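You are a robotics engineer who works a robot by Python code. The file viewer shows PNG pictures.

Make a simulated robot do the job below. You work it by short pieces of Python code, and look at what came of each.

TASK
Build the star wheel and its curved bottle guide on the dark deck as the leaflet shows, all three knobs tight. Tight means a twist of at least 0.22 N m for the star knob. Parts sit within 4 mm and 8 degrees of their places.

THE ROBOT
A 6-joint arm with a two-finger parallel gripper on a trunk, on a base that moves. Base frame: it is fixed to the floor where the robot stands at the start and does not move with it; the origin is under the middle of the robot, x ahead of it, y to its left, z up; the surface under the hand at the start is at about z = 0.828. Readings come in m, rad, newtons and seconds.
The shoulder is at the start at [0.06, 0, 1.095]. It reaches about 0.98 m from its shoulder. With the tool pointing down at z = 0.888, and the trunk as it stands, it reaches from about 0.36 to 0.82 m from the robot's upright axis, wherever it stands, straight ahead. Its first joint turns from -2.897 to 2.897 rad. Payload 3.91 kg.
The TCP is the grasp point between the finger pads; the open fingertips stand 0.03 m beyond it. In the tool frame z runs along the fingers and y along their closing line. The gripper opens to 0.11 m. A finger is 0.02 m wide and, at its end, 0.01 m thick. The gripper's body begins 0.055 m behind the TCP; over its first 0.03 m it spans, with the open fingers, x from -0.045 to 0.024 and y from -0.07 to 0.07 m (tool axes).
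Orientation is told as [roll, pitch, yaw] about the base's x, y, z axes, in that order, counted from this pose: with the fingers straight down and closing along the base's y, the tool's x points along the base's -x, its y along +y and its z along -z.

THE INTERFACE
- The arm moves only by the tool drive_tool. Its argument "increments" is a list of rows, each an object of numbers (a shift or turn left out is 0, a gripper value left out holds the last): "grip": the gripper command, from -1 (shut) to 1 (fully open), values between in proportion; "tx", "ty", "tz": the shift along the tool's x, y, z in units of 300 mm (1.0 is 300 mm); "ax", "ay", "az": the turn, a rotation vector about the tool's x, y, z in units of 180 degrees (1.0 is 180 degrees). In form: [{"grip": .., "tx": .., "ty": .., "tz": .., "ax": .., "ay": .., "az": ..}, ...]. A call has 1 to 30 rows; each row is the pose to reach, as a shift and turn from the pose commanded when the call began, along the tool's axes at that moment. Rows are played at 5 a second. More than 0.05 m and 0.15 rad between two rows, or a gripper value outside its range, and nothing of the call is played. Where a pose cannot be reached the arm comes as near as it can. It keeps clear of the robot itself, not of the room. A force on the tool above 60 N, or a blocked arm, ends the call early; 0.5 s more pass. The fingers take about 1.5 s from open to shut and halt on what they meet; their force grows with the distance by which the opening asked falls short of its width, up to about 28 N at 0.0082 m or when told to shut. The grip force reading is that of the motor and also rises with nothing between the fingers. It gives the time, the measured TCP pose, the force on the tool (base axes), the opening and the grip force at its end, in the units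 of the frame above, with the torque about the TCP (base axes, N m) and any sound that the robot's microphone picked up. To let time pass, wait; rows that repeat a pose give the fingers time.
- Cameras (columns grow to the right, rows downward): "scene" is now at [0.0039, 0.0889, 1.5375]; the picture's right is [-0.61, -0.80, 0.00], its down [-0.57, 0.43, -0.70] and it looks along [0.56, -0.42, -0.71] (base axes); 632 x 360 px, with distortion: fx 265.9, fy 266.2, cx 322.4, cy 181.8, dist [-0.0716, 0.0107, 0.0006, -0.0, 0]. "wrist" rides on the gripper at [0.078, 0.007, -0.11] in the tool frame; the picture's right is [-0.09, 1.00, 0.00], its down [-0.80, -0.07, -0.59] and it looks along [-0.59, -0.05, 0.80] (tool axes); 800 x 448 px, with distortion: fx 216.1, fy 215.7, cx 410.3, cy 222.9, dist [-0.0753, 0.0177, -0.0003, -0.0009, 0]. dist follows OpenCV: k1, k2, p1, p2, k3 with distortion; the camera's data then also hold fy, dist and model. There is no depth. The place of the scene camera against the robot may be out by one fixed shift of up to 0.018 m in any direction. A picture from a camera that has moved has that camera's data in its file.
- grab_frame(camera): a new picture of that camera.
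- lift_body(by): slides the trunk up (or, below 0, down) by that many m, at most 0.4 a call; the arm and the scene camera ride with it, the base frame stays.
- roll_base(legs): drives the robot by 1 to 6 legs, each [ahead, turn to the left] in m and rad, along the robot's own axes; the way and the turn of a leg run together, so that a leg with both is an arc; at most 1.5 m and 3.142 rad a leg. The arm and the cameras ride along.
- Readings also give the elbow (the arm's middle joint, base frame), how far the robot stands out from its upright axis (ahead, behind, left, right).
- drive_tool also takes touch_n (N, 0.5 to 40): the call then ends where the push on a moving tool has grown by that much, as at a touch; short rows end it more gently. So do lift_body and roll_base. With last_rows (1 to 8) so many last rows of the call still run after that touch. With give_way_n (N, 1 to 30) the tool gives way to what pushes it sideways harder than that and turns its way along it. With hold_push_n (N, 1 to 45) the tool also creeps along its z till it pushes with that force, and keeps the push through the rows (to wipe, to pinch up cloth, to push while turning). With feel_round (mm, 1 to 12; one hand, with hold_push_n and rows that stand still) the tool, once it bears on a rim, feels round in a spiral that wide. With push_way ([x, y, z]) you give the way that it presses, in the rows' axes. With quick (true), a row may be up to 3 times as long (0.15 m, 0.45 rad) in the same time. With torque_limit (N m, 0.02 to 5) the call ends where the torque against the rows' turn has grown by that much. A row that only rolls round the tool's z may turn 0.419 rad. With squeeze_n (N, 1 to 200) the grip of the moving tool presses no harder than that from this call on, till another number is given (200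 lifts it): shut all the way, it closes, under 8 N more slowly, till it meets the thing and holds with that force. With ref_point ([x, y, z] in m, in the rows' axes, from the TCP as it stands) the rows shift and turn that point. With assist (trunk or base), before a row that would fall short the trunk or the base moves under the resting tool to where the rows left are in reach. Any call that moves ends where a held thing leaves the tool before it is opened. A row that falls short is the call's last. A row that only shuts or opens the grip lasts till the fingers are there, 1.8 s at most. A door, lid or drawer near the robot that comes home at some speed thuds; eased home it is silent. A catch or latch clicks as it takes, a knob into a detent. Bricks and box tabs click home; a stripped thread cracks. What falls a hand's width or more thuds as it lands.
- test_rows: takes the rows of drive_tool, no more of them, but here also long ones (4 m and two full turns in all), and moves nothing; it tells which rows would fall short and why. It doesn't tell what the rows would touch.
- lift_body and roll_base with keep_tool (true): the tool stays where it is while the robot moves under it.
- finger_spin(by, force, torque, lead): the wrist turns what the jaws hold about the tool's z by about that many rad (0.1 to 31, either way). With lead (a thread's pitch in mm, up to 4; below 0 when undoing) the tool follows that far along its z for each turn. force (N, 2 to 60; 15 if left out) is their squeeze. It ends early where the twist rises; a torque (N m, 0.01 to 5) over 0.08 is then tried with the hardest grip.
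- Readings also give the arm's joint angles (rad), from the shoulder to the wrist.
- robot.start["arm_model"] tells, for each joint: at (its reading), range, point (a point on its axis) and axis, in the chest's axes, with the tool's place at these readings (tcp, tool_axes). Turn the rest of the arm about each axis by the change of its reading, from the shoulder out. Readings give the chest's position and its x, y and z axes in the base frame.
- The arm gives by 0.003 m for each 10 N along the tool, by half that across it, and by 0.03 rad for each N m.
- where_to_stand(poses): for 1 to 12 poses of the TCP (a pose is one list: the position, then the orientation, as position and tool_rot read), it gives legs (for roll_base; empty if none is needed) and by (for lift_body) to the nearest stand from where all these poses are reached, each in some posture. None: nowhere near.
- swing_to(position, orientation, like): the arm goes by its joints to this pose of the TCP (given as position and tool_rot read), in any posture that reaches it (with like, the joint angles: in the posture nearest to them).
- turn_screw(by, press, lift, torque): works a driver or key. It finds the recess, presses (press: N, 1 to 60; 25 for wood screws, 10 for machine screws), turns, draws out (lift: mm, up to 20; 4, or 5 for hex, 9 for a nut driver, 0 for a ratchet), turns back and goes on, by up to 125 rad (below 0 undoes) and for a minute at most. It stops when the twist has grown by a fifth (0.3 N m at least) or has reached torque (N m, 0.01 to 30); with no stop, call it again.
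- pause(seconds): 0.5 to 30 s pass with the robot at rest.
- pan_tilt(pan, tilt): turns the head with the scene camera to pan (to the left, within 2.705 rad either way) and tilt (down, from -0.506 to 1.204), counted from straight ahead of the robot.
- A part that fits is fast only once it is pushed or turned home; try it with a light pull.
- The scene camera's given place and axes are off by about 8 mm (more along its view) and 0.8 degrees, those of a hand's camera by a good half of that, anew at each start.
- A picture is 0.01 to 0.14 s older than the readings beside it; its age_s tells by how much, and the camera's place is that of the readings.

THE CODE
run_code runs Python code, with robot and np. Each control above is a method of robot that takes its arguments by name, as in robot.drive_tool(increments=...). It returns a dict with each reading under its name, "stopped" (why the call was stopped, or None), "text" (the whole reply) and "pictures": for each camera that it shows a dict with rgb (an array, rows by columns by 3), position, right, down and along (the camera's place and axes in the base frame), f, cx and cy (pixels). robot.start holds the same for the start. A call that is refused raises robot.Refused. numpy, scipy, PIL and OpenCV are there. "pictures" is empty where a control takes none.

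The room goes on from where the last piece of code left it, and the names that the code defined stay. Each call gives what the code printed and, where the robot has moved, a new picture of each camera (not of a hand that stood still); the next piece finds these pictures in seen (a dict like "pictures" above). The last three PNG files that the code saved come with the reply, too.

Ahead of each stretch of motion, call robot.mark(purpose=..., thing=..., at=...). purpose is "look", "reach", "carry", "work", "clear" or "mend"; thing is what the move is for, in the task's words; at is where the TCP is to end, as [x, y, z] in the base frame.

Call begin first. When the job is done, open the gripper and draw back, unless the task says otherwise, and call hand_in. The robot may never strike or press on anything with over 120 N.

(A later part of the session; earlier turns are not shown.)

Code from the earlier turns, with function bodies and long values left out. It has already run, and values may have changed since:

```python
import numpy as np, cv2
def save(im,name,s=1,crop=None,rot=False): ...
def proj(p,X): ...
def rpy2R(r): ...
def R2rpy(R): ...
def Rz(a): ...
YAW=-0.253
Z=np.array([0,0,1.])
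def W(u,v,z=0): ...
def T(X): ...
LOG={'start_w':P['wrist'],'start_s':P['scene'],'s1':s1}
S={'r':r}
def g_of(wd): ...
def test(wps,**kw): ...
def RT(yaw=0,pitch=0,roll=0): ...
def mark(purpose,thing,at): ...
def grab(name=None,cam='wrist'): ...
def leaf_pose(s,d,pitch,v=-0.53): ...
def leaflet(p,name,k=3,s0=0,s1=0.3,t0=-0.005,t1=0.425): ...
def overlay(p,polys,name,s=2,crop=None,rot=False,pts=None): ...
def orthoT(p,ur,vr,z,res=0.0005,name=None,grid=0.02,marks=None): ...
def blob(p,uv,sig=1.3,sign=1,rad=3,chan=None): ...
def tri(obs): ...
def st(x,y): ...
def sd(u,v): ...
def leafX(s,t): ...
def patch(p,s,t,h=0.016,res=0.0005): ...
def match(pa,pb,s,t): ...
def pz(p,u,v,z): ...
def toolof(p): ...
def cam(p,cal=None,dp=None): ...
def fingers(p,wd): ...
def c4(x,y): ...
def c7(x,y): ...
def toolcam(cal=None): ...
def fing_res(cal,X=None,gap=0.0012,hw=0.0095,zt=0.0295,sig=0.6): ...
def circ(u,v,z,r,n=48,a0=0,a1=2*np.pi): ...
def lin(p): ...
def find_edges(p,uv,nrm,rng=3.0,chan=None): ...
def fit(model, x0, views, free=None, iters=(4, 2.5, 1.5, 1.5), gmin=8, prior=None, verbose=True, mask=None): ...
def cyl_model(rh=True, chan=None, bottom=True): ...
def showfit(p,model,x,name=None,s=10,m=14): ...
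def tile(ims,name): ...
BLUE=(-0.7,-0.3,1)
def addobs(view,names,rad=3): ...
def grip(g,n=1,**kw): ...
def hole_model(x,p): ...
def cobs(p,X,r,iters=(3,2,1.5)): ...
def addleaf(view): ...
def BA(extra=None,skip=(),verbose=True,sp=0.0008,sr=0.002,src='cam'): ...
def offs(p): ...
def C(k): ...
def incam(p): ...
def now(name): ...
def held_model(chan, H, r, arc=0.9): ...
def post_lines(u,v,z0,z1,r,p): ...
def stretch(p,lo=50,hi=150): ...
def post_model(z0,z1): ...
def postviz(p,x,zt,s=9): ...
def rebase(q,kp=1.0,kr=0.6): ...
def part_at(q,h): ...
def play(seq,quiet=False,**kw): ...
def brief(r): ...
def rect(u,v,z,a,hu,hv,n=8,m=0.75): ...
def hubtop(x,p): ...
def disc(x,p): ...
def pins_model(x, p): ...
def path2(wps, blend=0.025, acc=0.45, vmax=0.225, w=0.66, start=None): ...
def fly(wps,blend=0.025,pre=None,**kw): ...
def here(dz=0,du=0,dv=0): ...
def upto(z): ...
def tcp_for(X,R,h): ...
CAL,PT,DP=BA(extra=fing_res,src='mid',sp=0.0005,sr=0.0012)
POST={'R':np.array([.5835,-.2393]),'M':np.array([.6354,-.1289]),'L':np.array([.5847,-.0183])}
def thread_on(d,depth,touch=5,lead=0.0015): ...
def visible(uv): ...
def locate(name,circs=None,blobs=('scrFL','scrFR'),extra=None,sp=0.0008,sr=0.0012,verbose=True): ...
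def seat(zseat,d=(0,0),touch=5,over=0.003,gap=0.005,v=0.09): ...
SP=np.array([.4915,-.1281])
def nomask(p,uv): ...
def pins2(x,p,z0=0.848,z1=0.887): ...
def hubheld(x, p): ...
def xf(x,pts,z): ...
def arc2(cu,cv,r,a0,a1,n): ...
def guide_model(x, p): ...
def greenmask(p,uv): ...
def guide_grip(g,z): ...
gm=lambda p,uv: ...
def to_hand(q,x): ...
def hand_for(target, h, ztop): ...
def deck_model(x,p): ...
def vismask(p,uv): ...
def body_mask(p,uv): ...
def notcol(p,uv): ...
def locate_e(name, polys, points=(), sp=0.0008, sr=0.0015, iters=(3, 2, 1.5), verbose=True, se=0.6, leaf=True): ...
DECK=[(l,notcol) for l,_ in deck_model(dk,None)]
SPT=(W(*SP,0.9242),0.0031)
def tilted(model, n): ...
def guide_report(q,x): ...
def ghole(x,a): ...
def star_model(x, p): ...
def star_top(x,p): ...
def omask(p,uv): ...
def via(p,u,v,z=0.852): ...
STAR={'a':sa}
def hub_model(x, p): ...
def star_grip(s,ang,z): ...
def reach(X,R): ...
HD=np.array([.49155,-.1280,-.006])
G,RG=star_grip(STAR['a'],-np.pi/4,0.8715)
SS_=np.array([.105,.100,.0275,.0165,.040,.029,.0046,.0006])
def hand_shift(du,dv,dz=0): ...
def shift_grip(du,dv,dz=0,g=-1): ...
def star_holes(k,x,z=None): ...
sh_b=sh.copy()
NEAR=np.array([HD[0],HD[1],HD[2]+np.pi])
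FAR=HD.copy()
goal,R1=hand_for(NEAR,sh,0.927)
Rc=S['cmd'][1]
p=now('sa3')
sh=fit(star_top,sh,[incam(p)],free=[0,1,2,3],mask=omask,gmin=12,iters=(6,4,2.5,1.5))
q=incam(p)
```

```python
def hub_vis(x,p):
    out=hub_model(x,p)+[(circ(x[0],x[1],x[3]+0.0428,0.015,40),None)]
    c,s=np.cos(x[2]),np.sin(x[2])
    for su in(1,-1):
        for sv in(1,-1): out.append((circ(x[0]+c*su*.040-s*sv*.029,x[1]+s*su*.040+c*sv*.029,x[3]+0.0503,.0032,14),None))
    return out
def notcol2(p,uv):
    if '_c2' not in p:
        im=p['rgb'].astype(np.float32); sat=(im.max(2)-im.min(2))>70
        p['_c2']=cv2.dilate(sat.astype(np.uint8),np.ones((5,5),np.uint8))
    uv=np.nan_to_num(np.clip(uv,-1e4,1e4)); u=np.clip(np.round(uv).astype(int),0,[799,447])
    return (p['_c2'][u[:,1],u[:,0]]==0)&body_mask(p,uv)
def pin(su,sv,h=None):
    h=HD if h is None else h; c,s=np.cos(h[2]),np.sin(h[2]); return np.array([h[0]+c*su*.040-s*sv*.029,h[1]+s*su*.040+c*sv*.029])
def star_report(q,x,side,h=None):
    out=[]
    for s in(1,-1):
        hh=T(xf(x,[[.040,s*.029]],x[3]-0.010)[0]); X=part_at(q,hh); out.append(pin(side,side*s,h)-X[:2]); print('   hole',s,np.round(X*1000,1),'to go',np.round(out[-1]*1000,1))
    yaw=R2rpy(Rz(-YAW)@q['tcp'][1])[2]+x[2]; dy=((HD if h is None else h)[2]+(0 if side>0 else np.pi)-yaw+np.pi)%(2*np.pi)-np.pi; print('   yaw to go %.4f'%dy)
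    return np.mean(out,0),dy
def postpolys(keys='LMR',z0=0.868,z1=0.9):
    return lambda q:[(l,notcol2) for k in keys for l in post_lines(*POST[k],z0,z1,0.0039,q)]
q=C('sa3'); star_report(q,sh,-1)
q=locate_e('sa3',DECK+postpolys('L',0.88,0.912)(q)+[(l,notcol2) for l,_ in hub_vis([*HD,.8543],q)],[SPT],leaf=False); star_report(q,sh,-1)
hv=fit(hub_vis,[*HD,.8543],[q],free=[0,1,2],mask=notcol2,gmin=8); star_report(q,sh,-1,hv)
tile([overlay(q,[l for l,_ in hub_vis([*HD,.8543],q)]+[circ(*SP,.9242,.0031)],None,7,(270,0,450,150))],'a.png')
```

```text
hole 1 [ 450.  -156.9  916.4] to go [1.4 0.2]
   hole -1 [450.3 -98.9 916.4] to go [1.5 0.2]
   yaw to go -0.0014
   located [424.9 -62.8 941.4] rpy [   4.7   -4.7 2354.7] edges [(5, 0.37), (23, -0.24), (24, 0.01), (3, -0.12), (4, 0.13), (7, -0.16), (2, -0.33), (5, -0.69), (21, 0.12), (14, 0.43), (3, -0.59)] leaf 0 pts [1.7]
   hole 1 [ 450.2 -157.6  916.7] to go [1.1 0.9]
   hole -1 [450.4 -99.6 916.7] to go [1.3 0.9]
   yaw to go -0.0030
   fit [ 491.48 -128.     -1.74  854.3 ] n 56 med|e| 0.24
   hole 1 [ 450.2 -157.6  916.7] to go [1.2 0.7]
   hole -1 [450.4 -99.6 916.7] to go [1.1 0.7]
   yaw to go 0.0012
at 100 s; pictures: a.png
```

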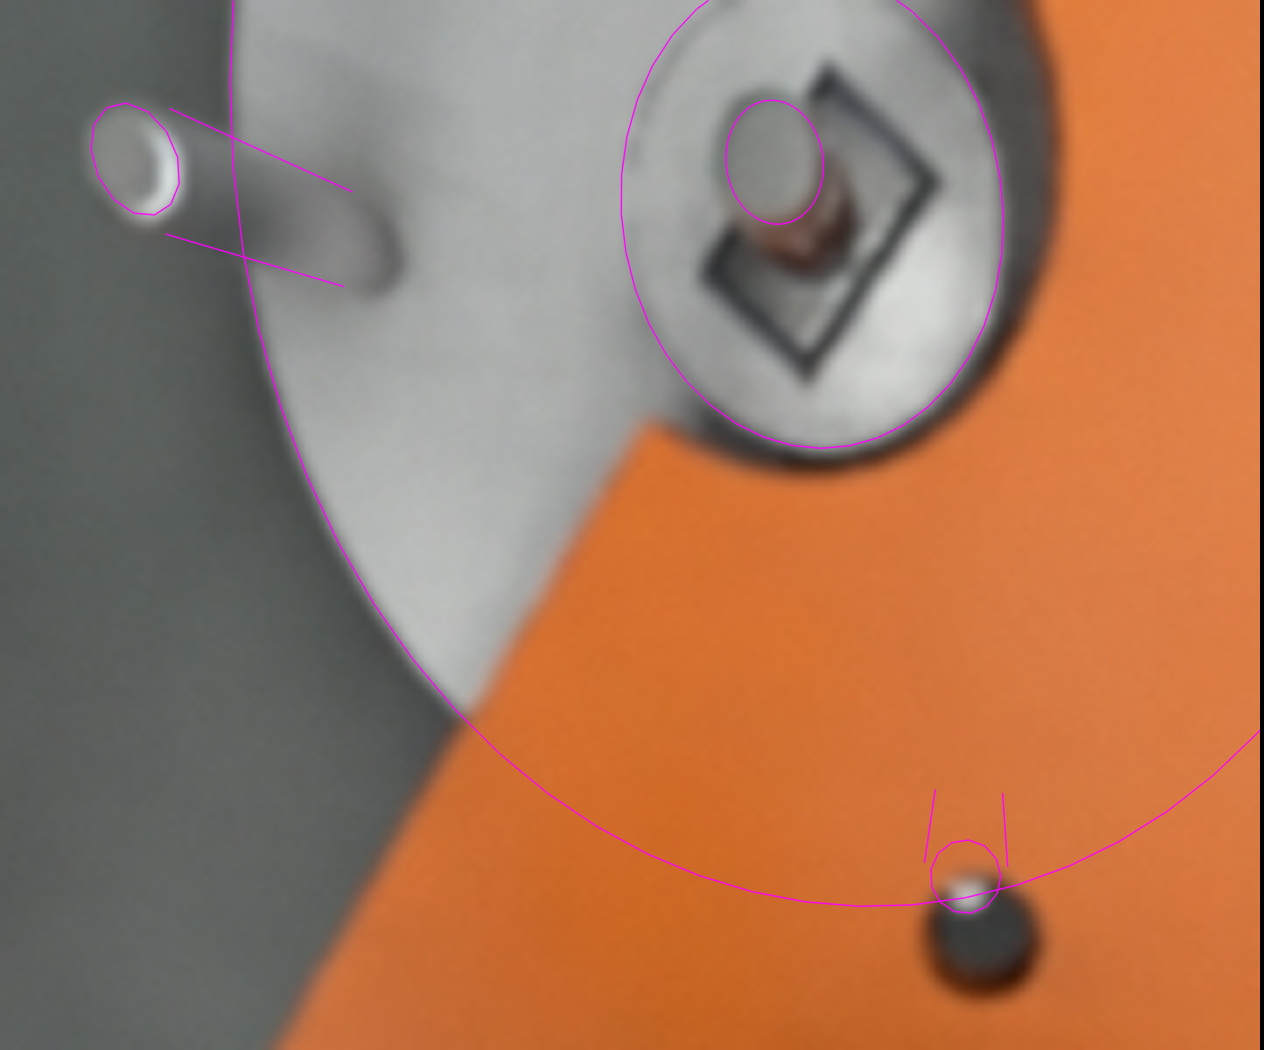

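```python
r=thread_on((0.0010,0.0007),0.028,touch=7,lead=0.003)
p=now('sa4')
save(p['rgb'],'a.png',5,(270,0,540,180))
```

```text
t=101.3 uvz [426.8 -60.6 912.9] rpy [ 5.000e-03 -2.000e-03  2.353e+00] F [-0.  -0.7 -0.9] M [0.09 0.05 0.  ] w 0.0263 gf 27.9 q [-0.407, 0.347, 0.0, 2.475, -0.002, 0.323, -1.958] chest z 1.0951
   meas-cmd mm [-0.3  0.5 -0.7] mrad [-2.1  5.   0.8]
   mid uvz [426.  -60.5 912.6] rpy [   4.4   -2.8 2352.5]  minus cmd [-1.1  0.6 -1. ] [-1.2  5.1  0.4]
at 101 s; pictures: scene, wrist, a.png
```

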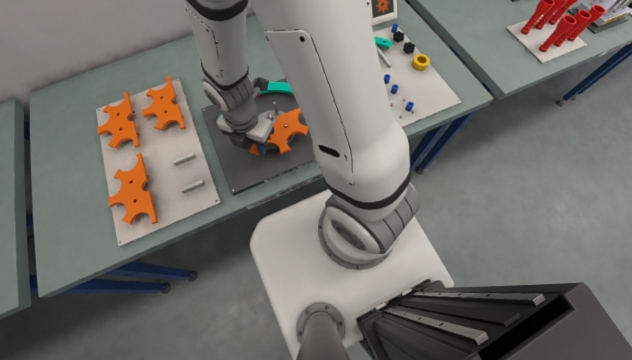

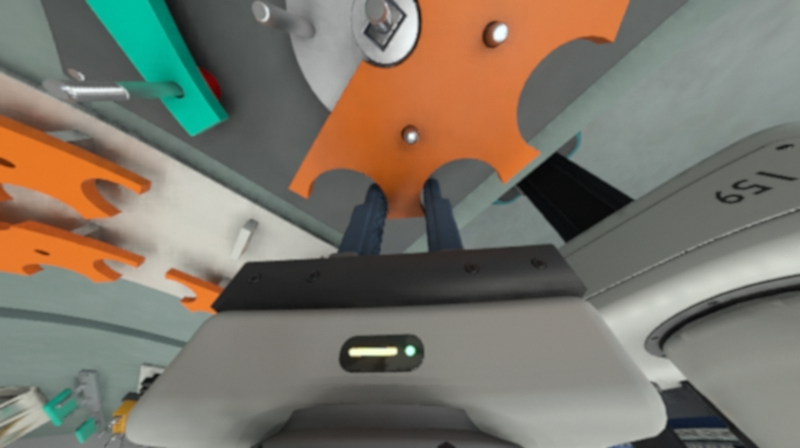

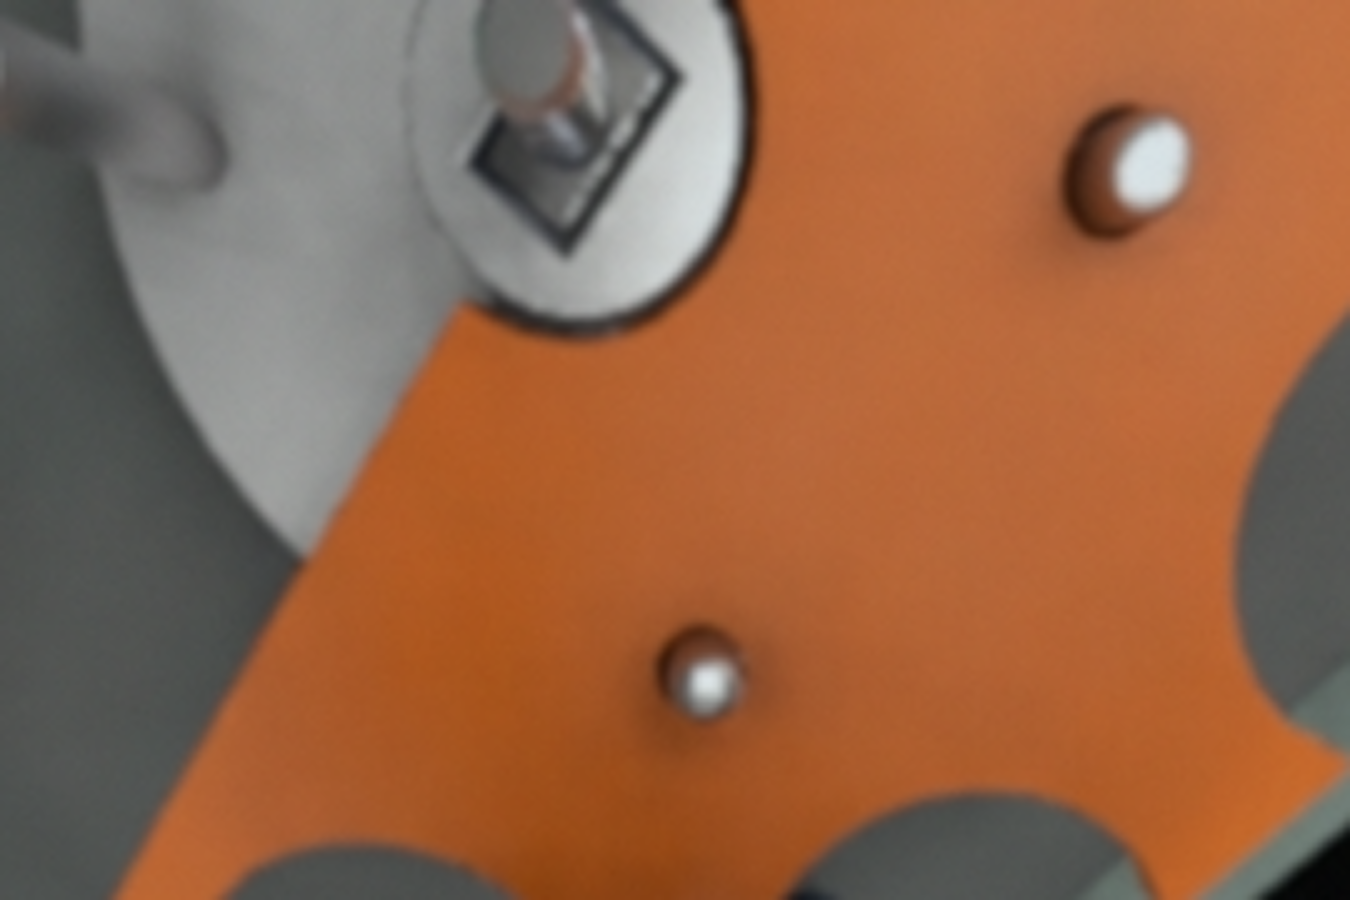

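```python
r=seat(0.8795,(-0.0003,0),touch=4,over=0.003,v=0.07)
p=now('sa5')
q=locate_e('sa5',DECK+postpolys('L',0.88,0.912)(p)+[(l,notcol2) for l,_ in hub_vis([*HD,.8543],p)],[],leaf=False); star_report(q,sh,-1)
```

```text
rows 3
t=103.5 uvz [427.3 -60.8 880.7] rpy [ 5.000e-03 -2.000e-03  2.351e+00] F [-0.5  0.6 -0.6] M [ 0.08  0.05 -0.01] w 0.0263 gf 27.8 q [-0.407, 0.449, 0.0, 2.477, -0.002, 0.22, -1.955] chest z 1.0951
   >> stopped in row 3: the force on the tool changed by as much as was asked; the commanded pose now lies on the row's line, as far along as the tool got
   meas-cmd mm [ 0.5  0.3 -0.1] mrad [-2.1  5.  -1.2]
   mid uvz [426.7 -61.3 879.8] rpy [   4.9   -2.4 2352.3]  minus cmd [-0.1 -0.2 -0.9] [-1.8  5.1  0.2]
   located [426.5 -61.5 880.1] rpy [   4.4   -2.4 2353. ] edges [(21, -0.07), (23, 0.01), (1, -0.12), (3, 0.53), (8, 0.12), (4, -0.82), (12, 0.08), (2, 0.33), (1, -1.18)] leaf 0 pts []
   hole 1 [ 451.8 -156.4  855.6] to go [-0.4 -0.4]
   hole -1 [452.1 -98.4 855.5] to go [-0.3 -0.4]
   yaw to go -0.0013
at 104 s; pictures: scene, wrist
```

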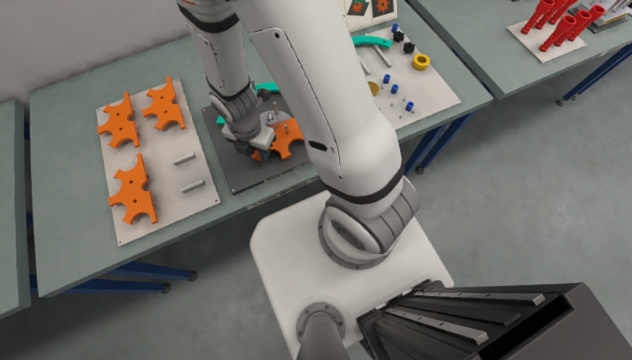

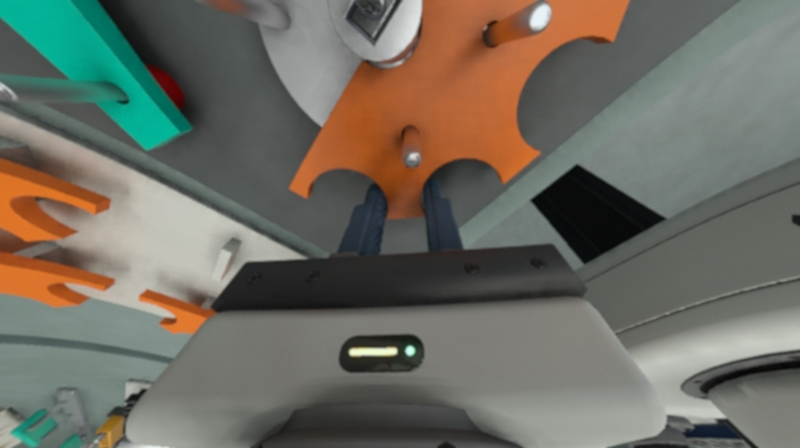

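```python
mark('clear','star wheel half',upto(0.97))
grip(g_of(0.040),quiet=True)
G,RG=star_grip(STAR['c'],0,0.8725)
mark('reach','star wheel half',G)
Rc=S['cmd'][1]
r=fly([(upto(0.985),Rc),(W(0.66,0.14,0.97),RT(1.7)),(G+0.06*Z,RG),(G,RG,0.10)])
p=now('sc1')
sh=fit(star_top,[*to_hand(p,STAR['c']),*SS_],[incam(p)],free=[0,1,2,3],mask=omask,gmin=12,iters=(6,4,2.5,1.5)); print(np.round(to_hand(p,STAR['c'])*1000,1))
q=incam(p); tile([overlay(q,[l for l,_ in star_model(sh,q)],None,2,(0,0,800,300))],'a.png')
```

```text
rows 16
t=108.0 uvz [711.3 188.3 870.3] rpy [0.002 0.002 1.566] F [0.4 0.2 0. ] M [ 0.    0.   -0.01] w 0.0403 gf 0.0 q [-0.581, 1.059, 0.0, 1.122, -0.002, 0.96, -0.995] chest z 1.0951
   meas-cmd mm [-1.   0.9 -2.2] mrad [-2.   2.   3.1]
   mid uvz [711.1 187.5 870. ] rpy [7.0000e-01 1.1000e+00 1.5656e+03]  minus cmd [-1.1  0.1 -2.5] [-1.1  0.7  2.7]
   fit [-9.210e+01 -2.930e+00  3.000e-02 -1.497e+01  1.050e+02  1.000e+02
  2.750e+01  1.650e+01  4.000e+01  2.900e+01  4.600e+00  6.000e-01] n 225 med|e| 0.13
[-92.4  -0.9  -2.7 -14.2]
at 108 s; pictures: scene, wrist, a.png
```

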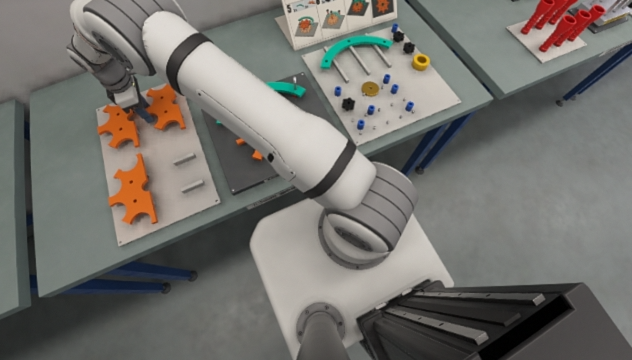

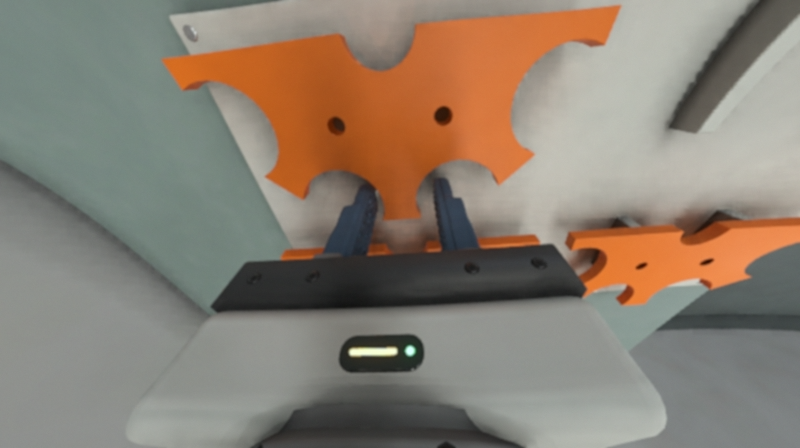

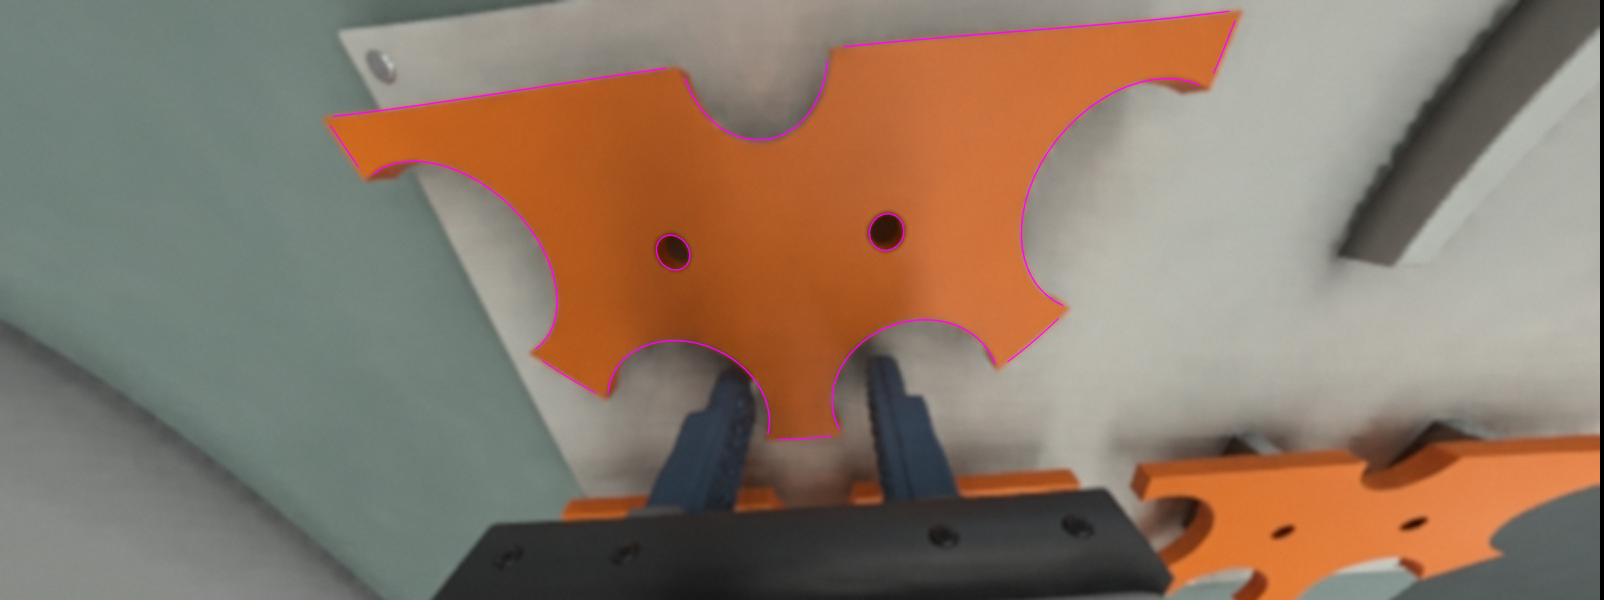

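```python
r=shift_grip(0.0,-0.0024)
p=now('sc2')
x0=sh.copy(); x0[1]=0
sh=fit(star_top,x0,[incam(p)],free=[0,1,2,3],mask=omask,gmin=12,iters=(6,4,2.5,1.5)); sh_b=sh.copy()
assert r['finger_force']>20 and 0.022<r['width']<0.029
goal,R1=hand_for(FAR,sh,0.928); goal=goal+W(0.001,0,0); print(T(goal))
Rc=S['cmd'][1]
mark('carry','star wheel half',hand_for(FAR,sh,0.8645)[0])
r=fly([(upto(0.897),Rc,0.08),(upto(0.988),Rc),(goal+0.045*Z,R1,0.2),(goal,R1,0.06)])
p=now('sc3')
sh=fit(star_top,sh,[incam(p)],free=[0,1,2,3],mask=omask,gmin=12,iters=(3,2.5,1.5)); star_holes('sc3',sh,sh_b[3])
star_report(p,sh,1)
q=locate_e('sc3',DECK+postpolys('LR',0.88,0.912)(p)+[(l,notcol2) for l,_ in hub_vis([*HD,.8543],p)],[(PT['g2L'],.0043),(PT['wash'],.0044)]); star_report(q,sh,1)
tile([overlay(q,[l for l,_ in hub_vis([*HD,.8543],q)]+[circ(*SP,.9242,.0031)],None,6,(300,0,500,150))],'a.png')
```

```text
t=108.8 uvz [714.5 188.5 870.4] rpy [0.002 0.    1.566] F [ 0.4 -0.4  0.2] M [ 0.02  0.06 -0.05] w 0.0264 gf 27.6 q [-0.579, 1.065, 0.0, 1.11, 0.0, 0.967, -0.998] chest z 1.0951
   meas-cmd mm [-0.2  1.1 -2.1] mrad [0.  2.  3.1]
   mid uvz [714.2 187.8 870.5] rpy [ 1.100e+00 -5.000e-01  1.566e+03]  minus cmd [-0.5  0.4 -2. ] [0.5 1.1 3.1]
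   fit [-9.307e+01 -1.000e-01  1.300e+00 -1.526e+01  1.050e+02  1.000e+02
  2.750e+01  1.650e+01  4.000e+01  2.900e+01  4.600e+00  6.000e-01] n 218 med|e| 0.14
[ 0.58561679 -0.128581    0.94326105]
   rows 23
t=113.8 uvz [ 584.5 -127.4  942.9] rpy [-0.003 -0.003  0.001] F [-0.3 -0.1 -1.2] M [ 0.03 -0.07 -0.03] w 0.0267 gf 28.2 q [-0.138, 0.482, 0.0, 2.059, -0.007, 0.599, 0.133] chest z 1.0951
   meas-cmd mm [-1.1  1.2 -0.4] mrad [-3.  -3.   8.3]
   mid uvz [ 584.4 -127.3  942.7] rpy [-4.5 -2.6 -0.3]  minus cmd [-1.2  1.2 -0.6] [-4.5 -2.6  7. ]
   fit [-93.11  -0.14   1.14 -14.79 105.   100.    27.5   16.5   40.    29.
   4.6    0.6 ] n 183 med|e| 0.23
   holes [-53.23  28.88 -15.26   4.63] [-53.18 -29.14 -15.26   4.67] dist 58.02 yaw 0.0008
   hole 1 [531.4 -98.5 917.6] to go [ 0.3 -0.7]
   hole -1 [ 531.4 -156.5  917.9] to go [-0.1 -0.7]
   yaw to go -0.0069
   located [ 584.  -128.   942.6] rpy [-3.  -3.4 -0.4] edges [(21, 0.1), (19, -0.13), (2, -0.06), (1, -0.3), (10, 0.07), (6, -0.14)] leaf 5 pts [0.1, 0.1]
   hole 1 [531.  -99.1 917.6] to go [ 0.7 -0.1]
   hole -1 [ 531.  -157.1  917.7] to go [ 0.3 -0.1]
   yaw to go -0.0067
at 114 s; pictures: scene, wrist, a.png
```

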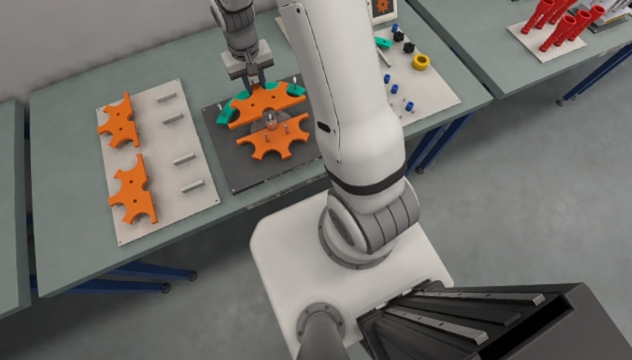

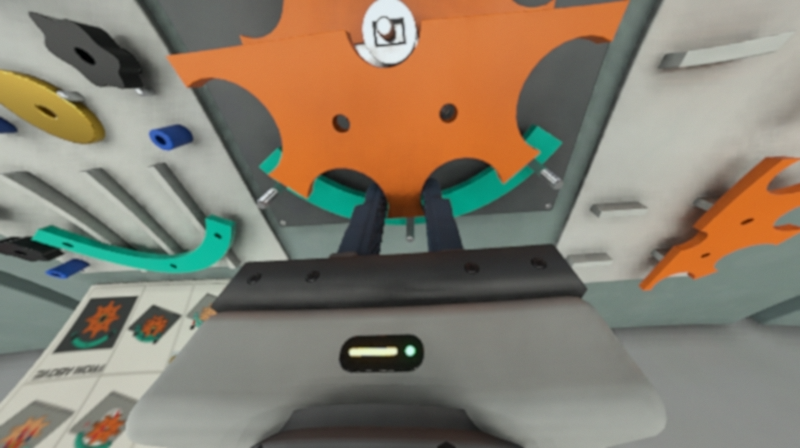

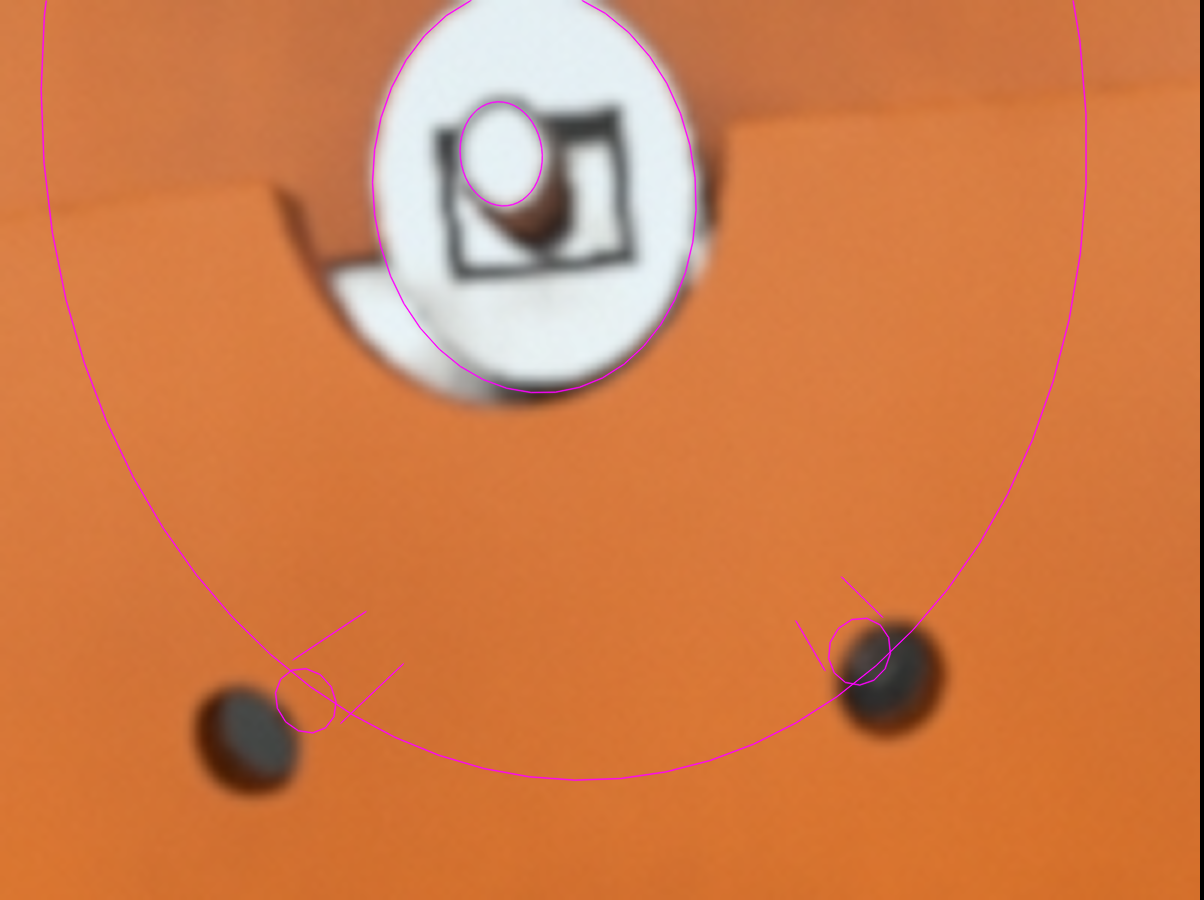

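```python
def thread_on(d,depth,touch=5,lead=0.0015,dyaw=0,pivot=None):
    c,Rc=S['cmd']; R1=Rz(dyaw)@Rc
    if pivot is not None:
        pv=W(pivot[0],pivot[1],c[2]); c=pv+Rz(dyaw)@(c-pv)
    c1=c+W(d[0],d[1],-lead)
    seq=[(c1,R1,None)]+[(c1-Z*z,R1,None) for z in np.linspace(0,depth-lead,int(np.ceil((depth-lead)/0.005))+1)[1:]]
    return play(seq,touch_n=touch)
r=thread_on((0.0006,-0.0001),0.029,touch=7,lead=0.003,dyaw=-0.006,pivot=(0.5315,-0.128))
p=now('sc4')
q=locate_e('sc4',DECK+postpolys('LR',0.88,0.912)(p)+[(l,notcol2) for l,_ in hub_vis([*HD,.8543],p)],[(PT['g2L'],.0043),(PT['wash'],.0044)]); star_report(q,sh,1)
save(p['rgb'],'a.png',5,(270,0,540,180))
```

```text
t=115.6 uvz [ 585.4 -128.6  913.6] rpy [-0.     0.003 -0.009] F [-1.1 -0.4 -1.4] M [ 0.01 -0.08  0.04] w 0.0267 gf 28.2 q [-0.134, 0.545, 0.0, 2.059, 0.0, 0.541, 0.131] chest z 1.0951
   meas-cmd mm [-0.8  0.4 -0.7] mrad [0.  3.  4.3]
   mid uvz [ 585.2 -128.3  912.6] rpy [-0.5  3.  -9.6]  minus cmd [-1.   0.7 -1.6] [-0.5  3.   3.7]
   located [ 585.5 -128.7  913.2] rpy [ 0.6  4.6 -9.3] edges [(20, 0.19), (21, -0.21), (2, -0.07), (1, 0.83), (1, 0.78), (3, -0.24), (8, -0.61), (16, -0.59)] leaf 4 pts [0.2]
   hole 1 [532.5 -99.3 888.7] to go [-0.8  0. ]
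   hole -1 [ 532.  -157.3  888.6] to go [-0.6  0. ]
   yaw to go 0.0022
at 116 s; pictures: scene, wrist, a.png
```

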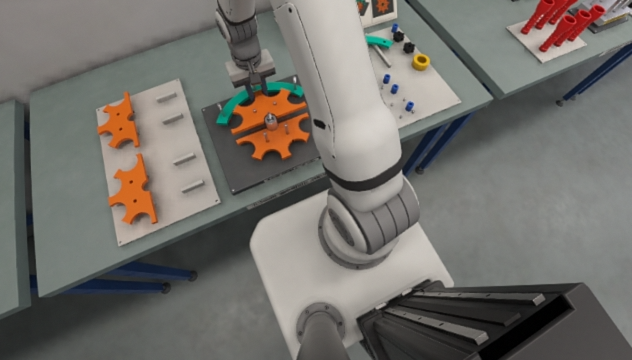

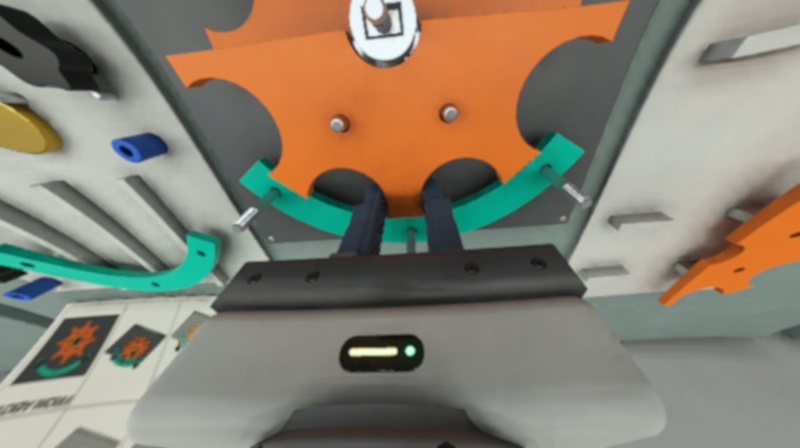

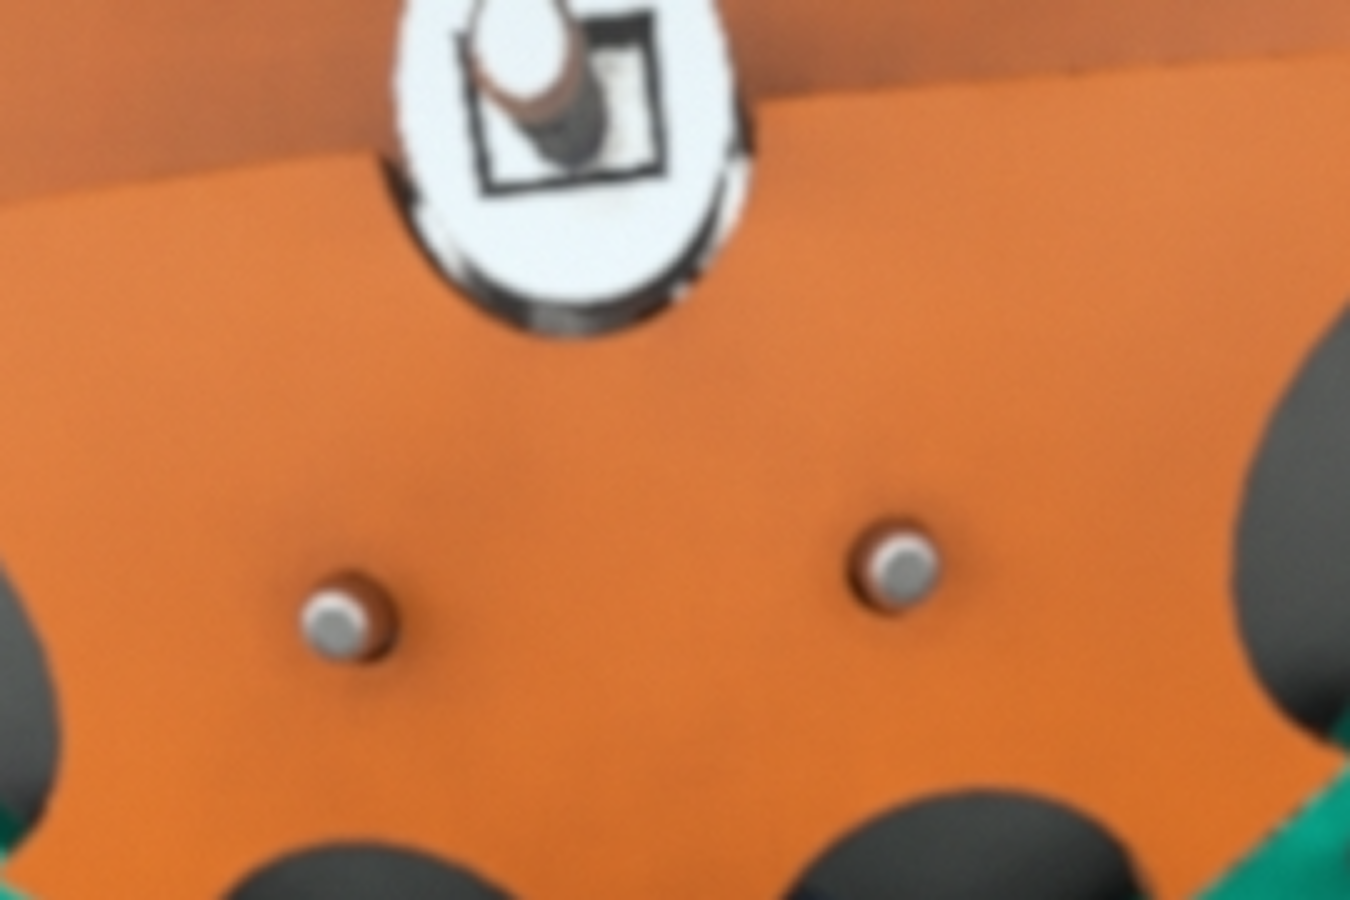

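```python
r=seat(0.8805,(0,0),touch=4,over=0.003,gap=0.014,v=0.07)
p=now('sc5')
save(p['rgb'],'a.png',3,(140,0,660,260))
```

```text
rows 2
t=118.2 uvz [ 586.  -128.5  880.4] rpy [-0.     0.003 -0.009] F [-0.3  0.2 -0.8] M [-0.01 -0.05 -0.03] w 0.0267 gf 28.2 q [-0.136, 0.616, 0.0, 2.061, 0.0, 0.468, 0.133] chest z 1.0951
   >> stopped in row 6: the force on the tool changed by as much as was asked; the commanded pose now lies on the row's line, as far along as the tool got
   meas-cmd mm [-0.2  0.5  0.1] mrad [0.  3.  4.3]
   mid uvz [ 585.9 -127.8  880.1] rpy [ 0.7  3.9 -9.3]  minus cmd [-0.3  1.2 -0.2] [0.7 3.9 4. ]
at 118 s; pictures: scene, wrist, a.png
```

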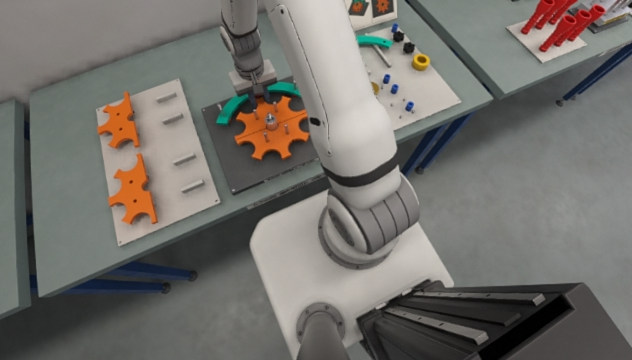

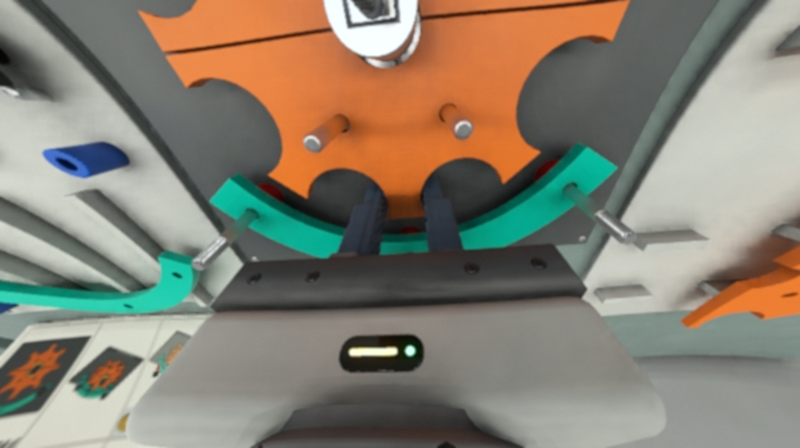

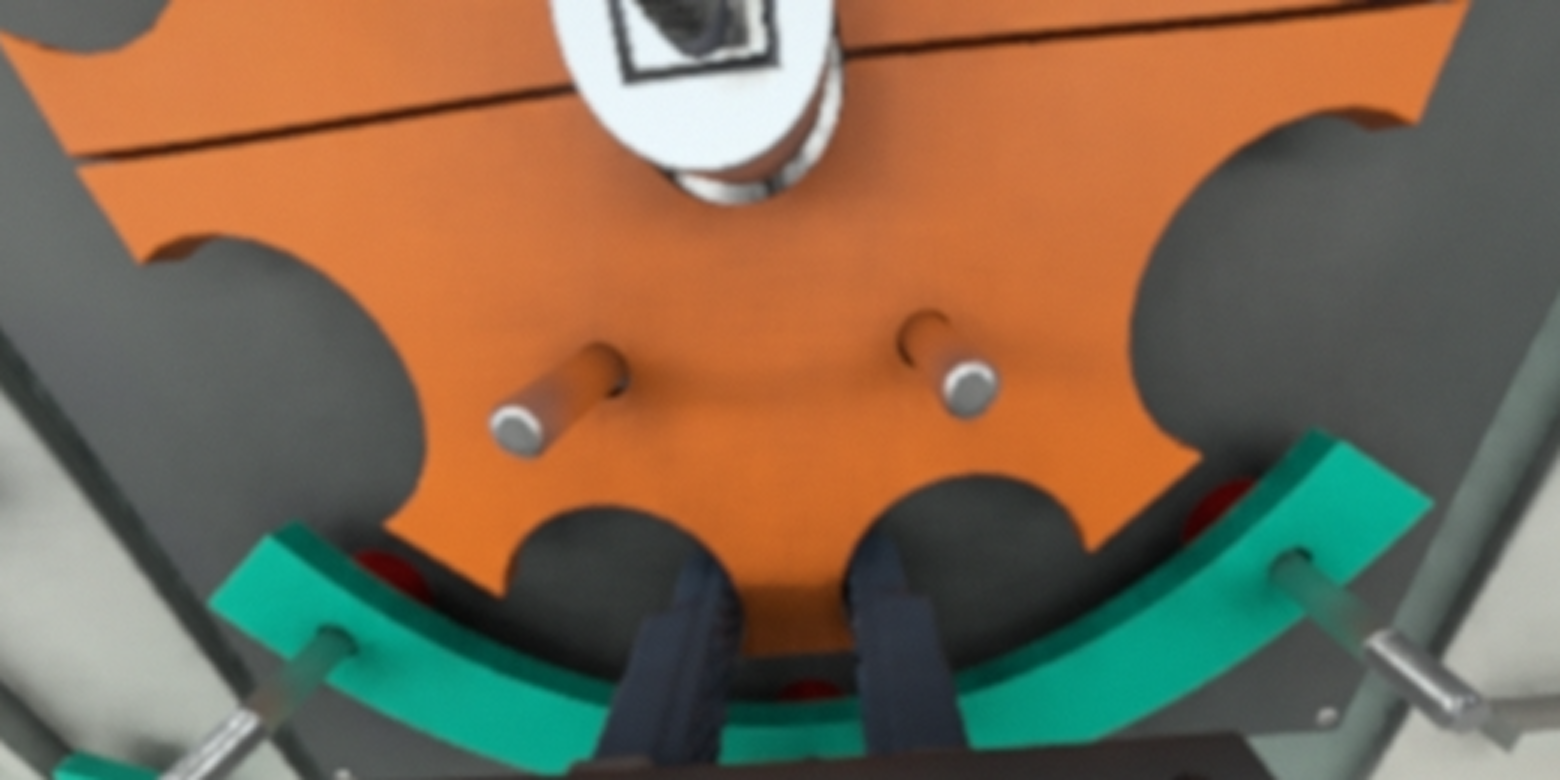

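```python
for k in('r3a','r3b','h1','r2a','g1a'):
    locate(k,circs=dict(b5=.0043,b2=.0043,b4=.0043,b3=.0043,wash=.0044,b1=.0043,g1L=.0043,g1M=.0043,g2L=.0043),blobs=())
def bmask(p,uv):
    if '_b' not in p:
        im=p['rgb'].astype(np.float32); g=((im[...,2]-im[...,0])>45).astype(np.uint8); p['_b']=cv2.dilate(g,np.ones((5,5),np.uint8))
    uu=np.nan_to_num(np.clip(uv,-1e4,1e4)); u=np.clip(np.round(uu).astype(int),0,[799,447]); return (p['_b'][u[:,1],u[:,0]]>0)&np.array([visible(x) for x in uu])
mb=cyl_model(chan=BLUE,bottom=False)
B={}
for k,(x0,views) in dict(b1=((.5382,-.3585),('r1d','r1e','r1f','r3a','sc3')),b2=((.4339,-.4147),('r2a','r3a','h1','h3')),b3=((.518,-.5242),('r1a','r1b','r1c','r1d')),b4=((.4728,-.5253),('r1a','r1b','r1c','h1')),b5=((.3965,-.5309),('r1a','r2a','h1')),b6=((.396,-.3655),('r3a','h3','h4','stand_w')),b7=((.7025,-.674),('r1d','r1e','r3c','stand_w'))).items():
    if k in('b6','b7'):
        uvs={'b6':dict(h3=(170,81),h4=(95,77),r3a=(378,2)),'b7':dict(r1d=(157,251),r1e=(135,263),r1f=(120,274))}[k]
        X,e=tri([(C(v_),np.array(u_,float)) for v_,u_ in uvs.items() ]+[(C('stand_w'),proj(LOG['stand_w'],(W(.3935,-.372,.835) if k=='b6' else W(.7155,-.7035,.835))[None])[0])]); print(T(X),e); x0=T(X)[:2]
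    print(k); B[k]=fit(mb,[*x0,.853,.0097,.828,.0043],[C(v_) for v_ in views],free=[0,1,2,3],mask=bmask)
YEL=(0.6,0.4,-1)
vs=[C(k) for k in('r1a','stand_w','r1d','h3')]
def ring_model(x,p): return [(circ(x[0],x[1],x[2],x[3],50),None),(circ(x[0],x[1],x[2],x[4],40),None)]
ring=fit(ring_model,[.529,-.666,.853,.027,.016],vs,mask=body_mask,iters=(5,3,2,1.5))
wash=fit(ring_model,[.5109,-.4614,.8352,.0275,.0044],[C(k) for k in('r1a','r1b','r1c','r1d','r3a','g1a')],mask=body_mask)
tile([showfit(p,ring_model,ring,s=5) for p in vs],'a.png')
orthoT(C('r3a'),(0.34,0.57),(-0.52,-0.32),0.838,0.00025,'b.png',grid=0.01)
```

```text
located [ 424.2 -462.4  864.4] rpy [   -6.8     4.5 -1354.8] leaf n 1 0.55 {'b2': 0.2, 'wash': 1.2, 'b1': 3.0, 'g1L': 6.2, 'g1M': 1.0}
code13:5: RuntimeWarning: overflow encountered in cast
  uv=proj(p,BL+SS[...,None]*LUP-TT[...,None]*V).astype(np.float32)
   located [ 424.2 -462.2  864.3] rpy [   -6.2     4.3 -1354.9] leaf n 1 0.58 {'b2': 0.2, 'wash': 1.2, 'b1': 2.8, 'g1L': 6.3, 'g1M': 1.0}
   located [ 431.9 -636.8  883.6] rpy [2.6 0.  3.2] leaf n 0 0.00 {'b5': 0.1, 'b4': 0.1, 'g1L': 0.1}
   located [ 429.  -536.8  860. ] rpy [  -1.     2.5 -397.2] leaf n 1 0.09 {'b5': 0.2, 'b2': 0.4, 'wash': 0.0, 'g1L': 0.1, 'g2L': 0.2}
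   located [ 640.5 -462.3  865.5] rpy [   -3.2     3.  -1381.8] leaf n 5 0.21 {'b5': 0.3, 'b4': 0.2, 'wash': 0.3, 'g1L': 0.6, 'g1M': 0.2, 'g2L': 0.4}
b1
   fit [ 538.65 -358.4   854.05    9.32  828.      4.3 ] n 195 med|e| 0.22
b2
   fit [ 434.19 -416.56  852.48    9.31  828.      4.3 ] n 146 med|e| 0.23
b3
   fit [ 518.22 -524.17  851.93    9.52  828.      4.3 ] n 160 med|e| 0.14
b4
   fit [ 472.79 -525.41  851.91    9.72  828.      4.3 ] n 160 med|e| 0.15
b5
   fit [ 396.44 -530.87  852.31    9.6   828.      4.3 ] n 94 med|e| 0.11
[ 0.400516   -0.36432061  0.85167842] [array([-0.14,  0.47]), array([6.32, 3.53]), array([-3.81, -3.24]), array([-1.19, -0.74])]
b6
   fit [ 401.57 -361.92  854.67    9.34  828.      4.3 ] n 101 med|e| 0.22
[ 0.71354219 -0.68832192  0.84550984] [array([-0.41,  0.  ]), array([0.33, 0.21]), array([0.81, 0.18]), array([-0.27, -0.32])]
b7
   fit [ 711.97 -681.36  852.36    8.15  828.      4.3 ] n 99 med|e| 0.10
   fit [ 533.37 -667.69  852.55   26.69   15.35] n 271 med|e| 0.17
   fit [ 511.07 -461.2   835.04   27.69    4.47] n 474 med|e| 0.30
at 118 s; pictures: a.png, b.png
```

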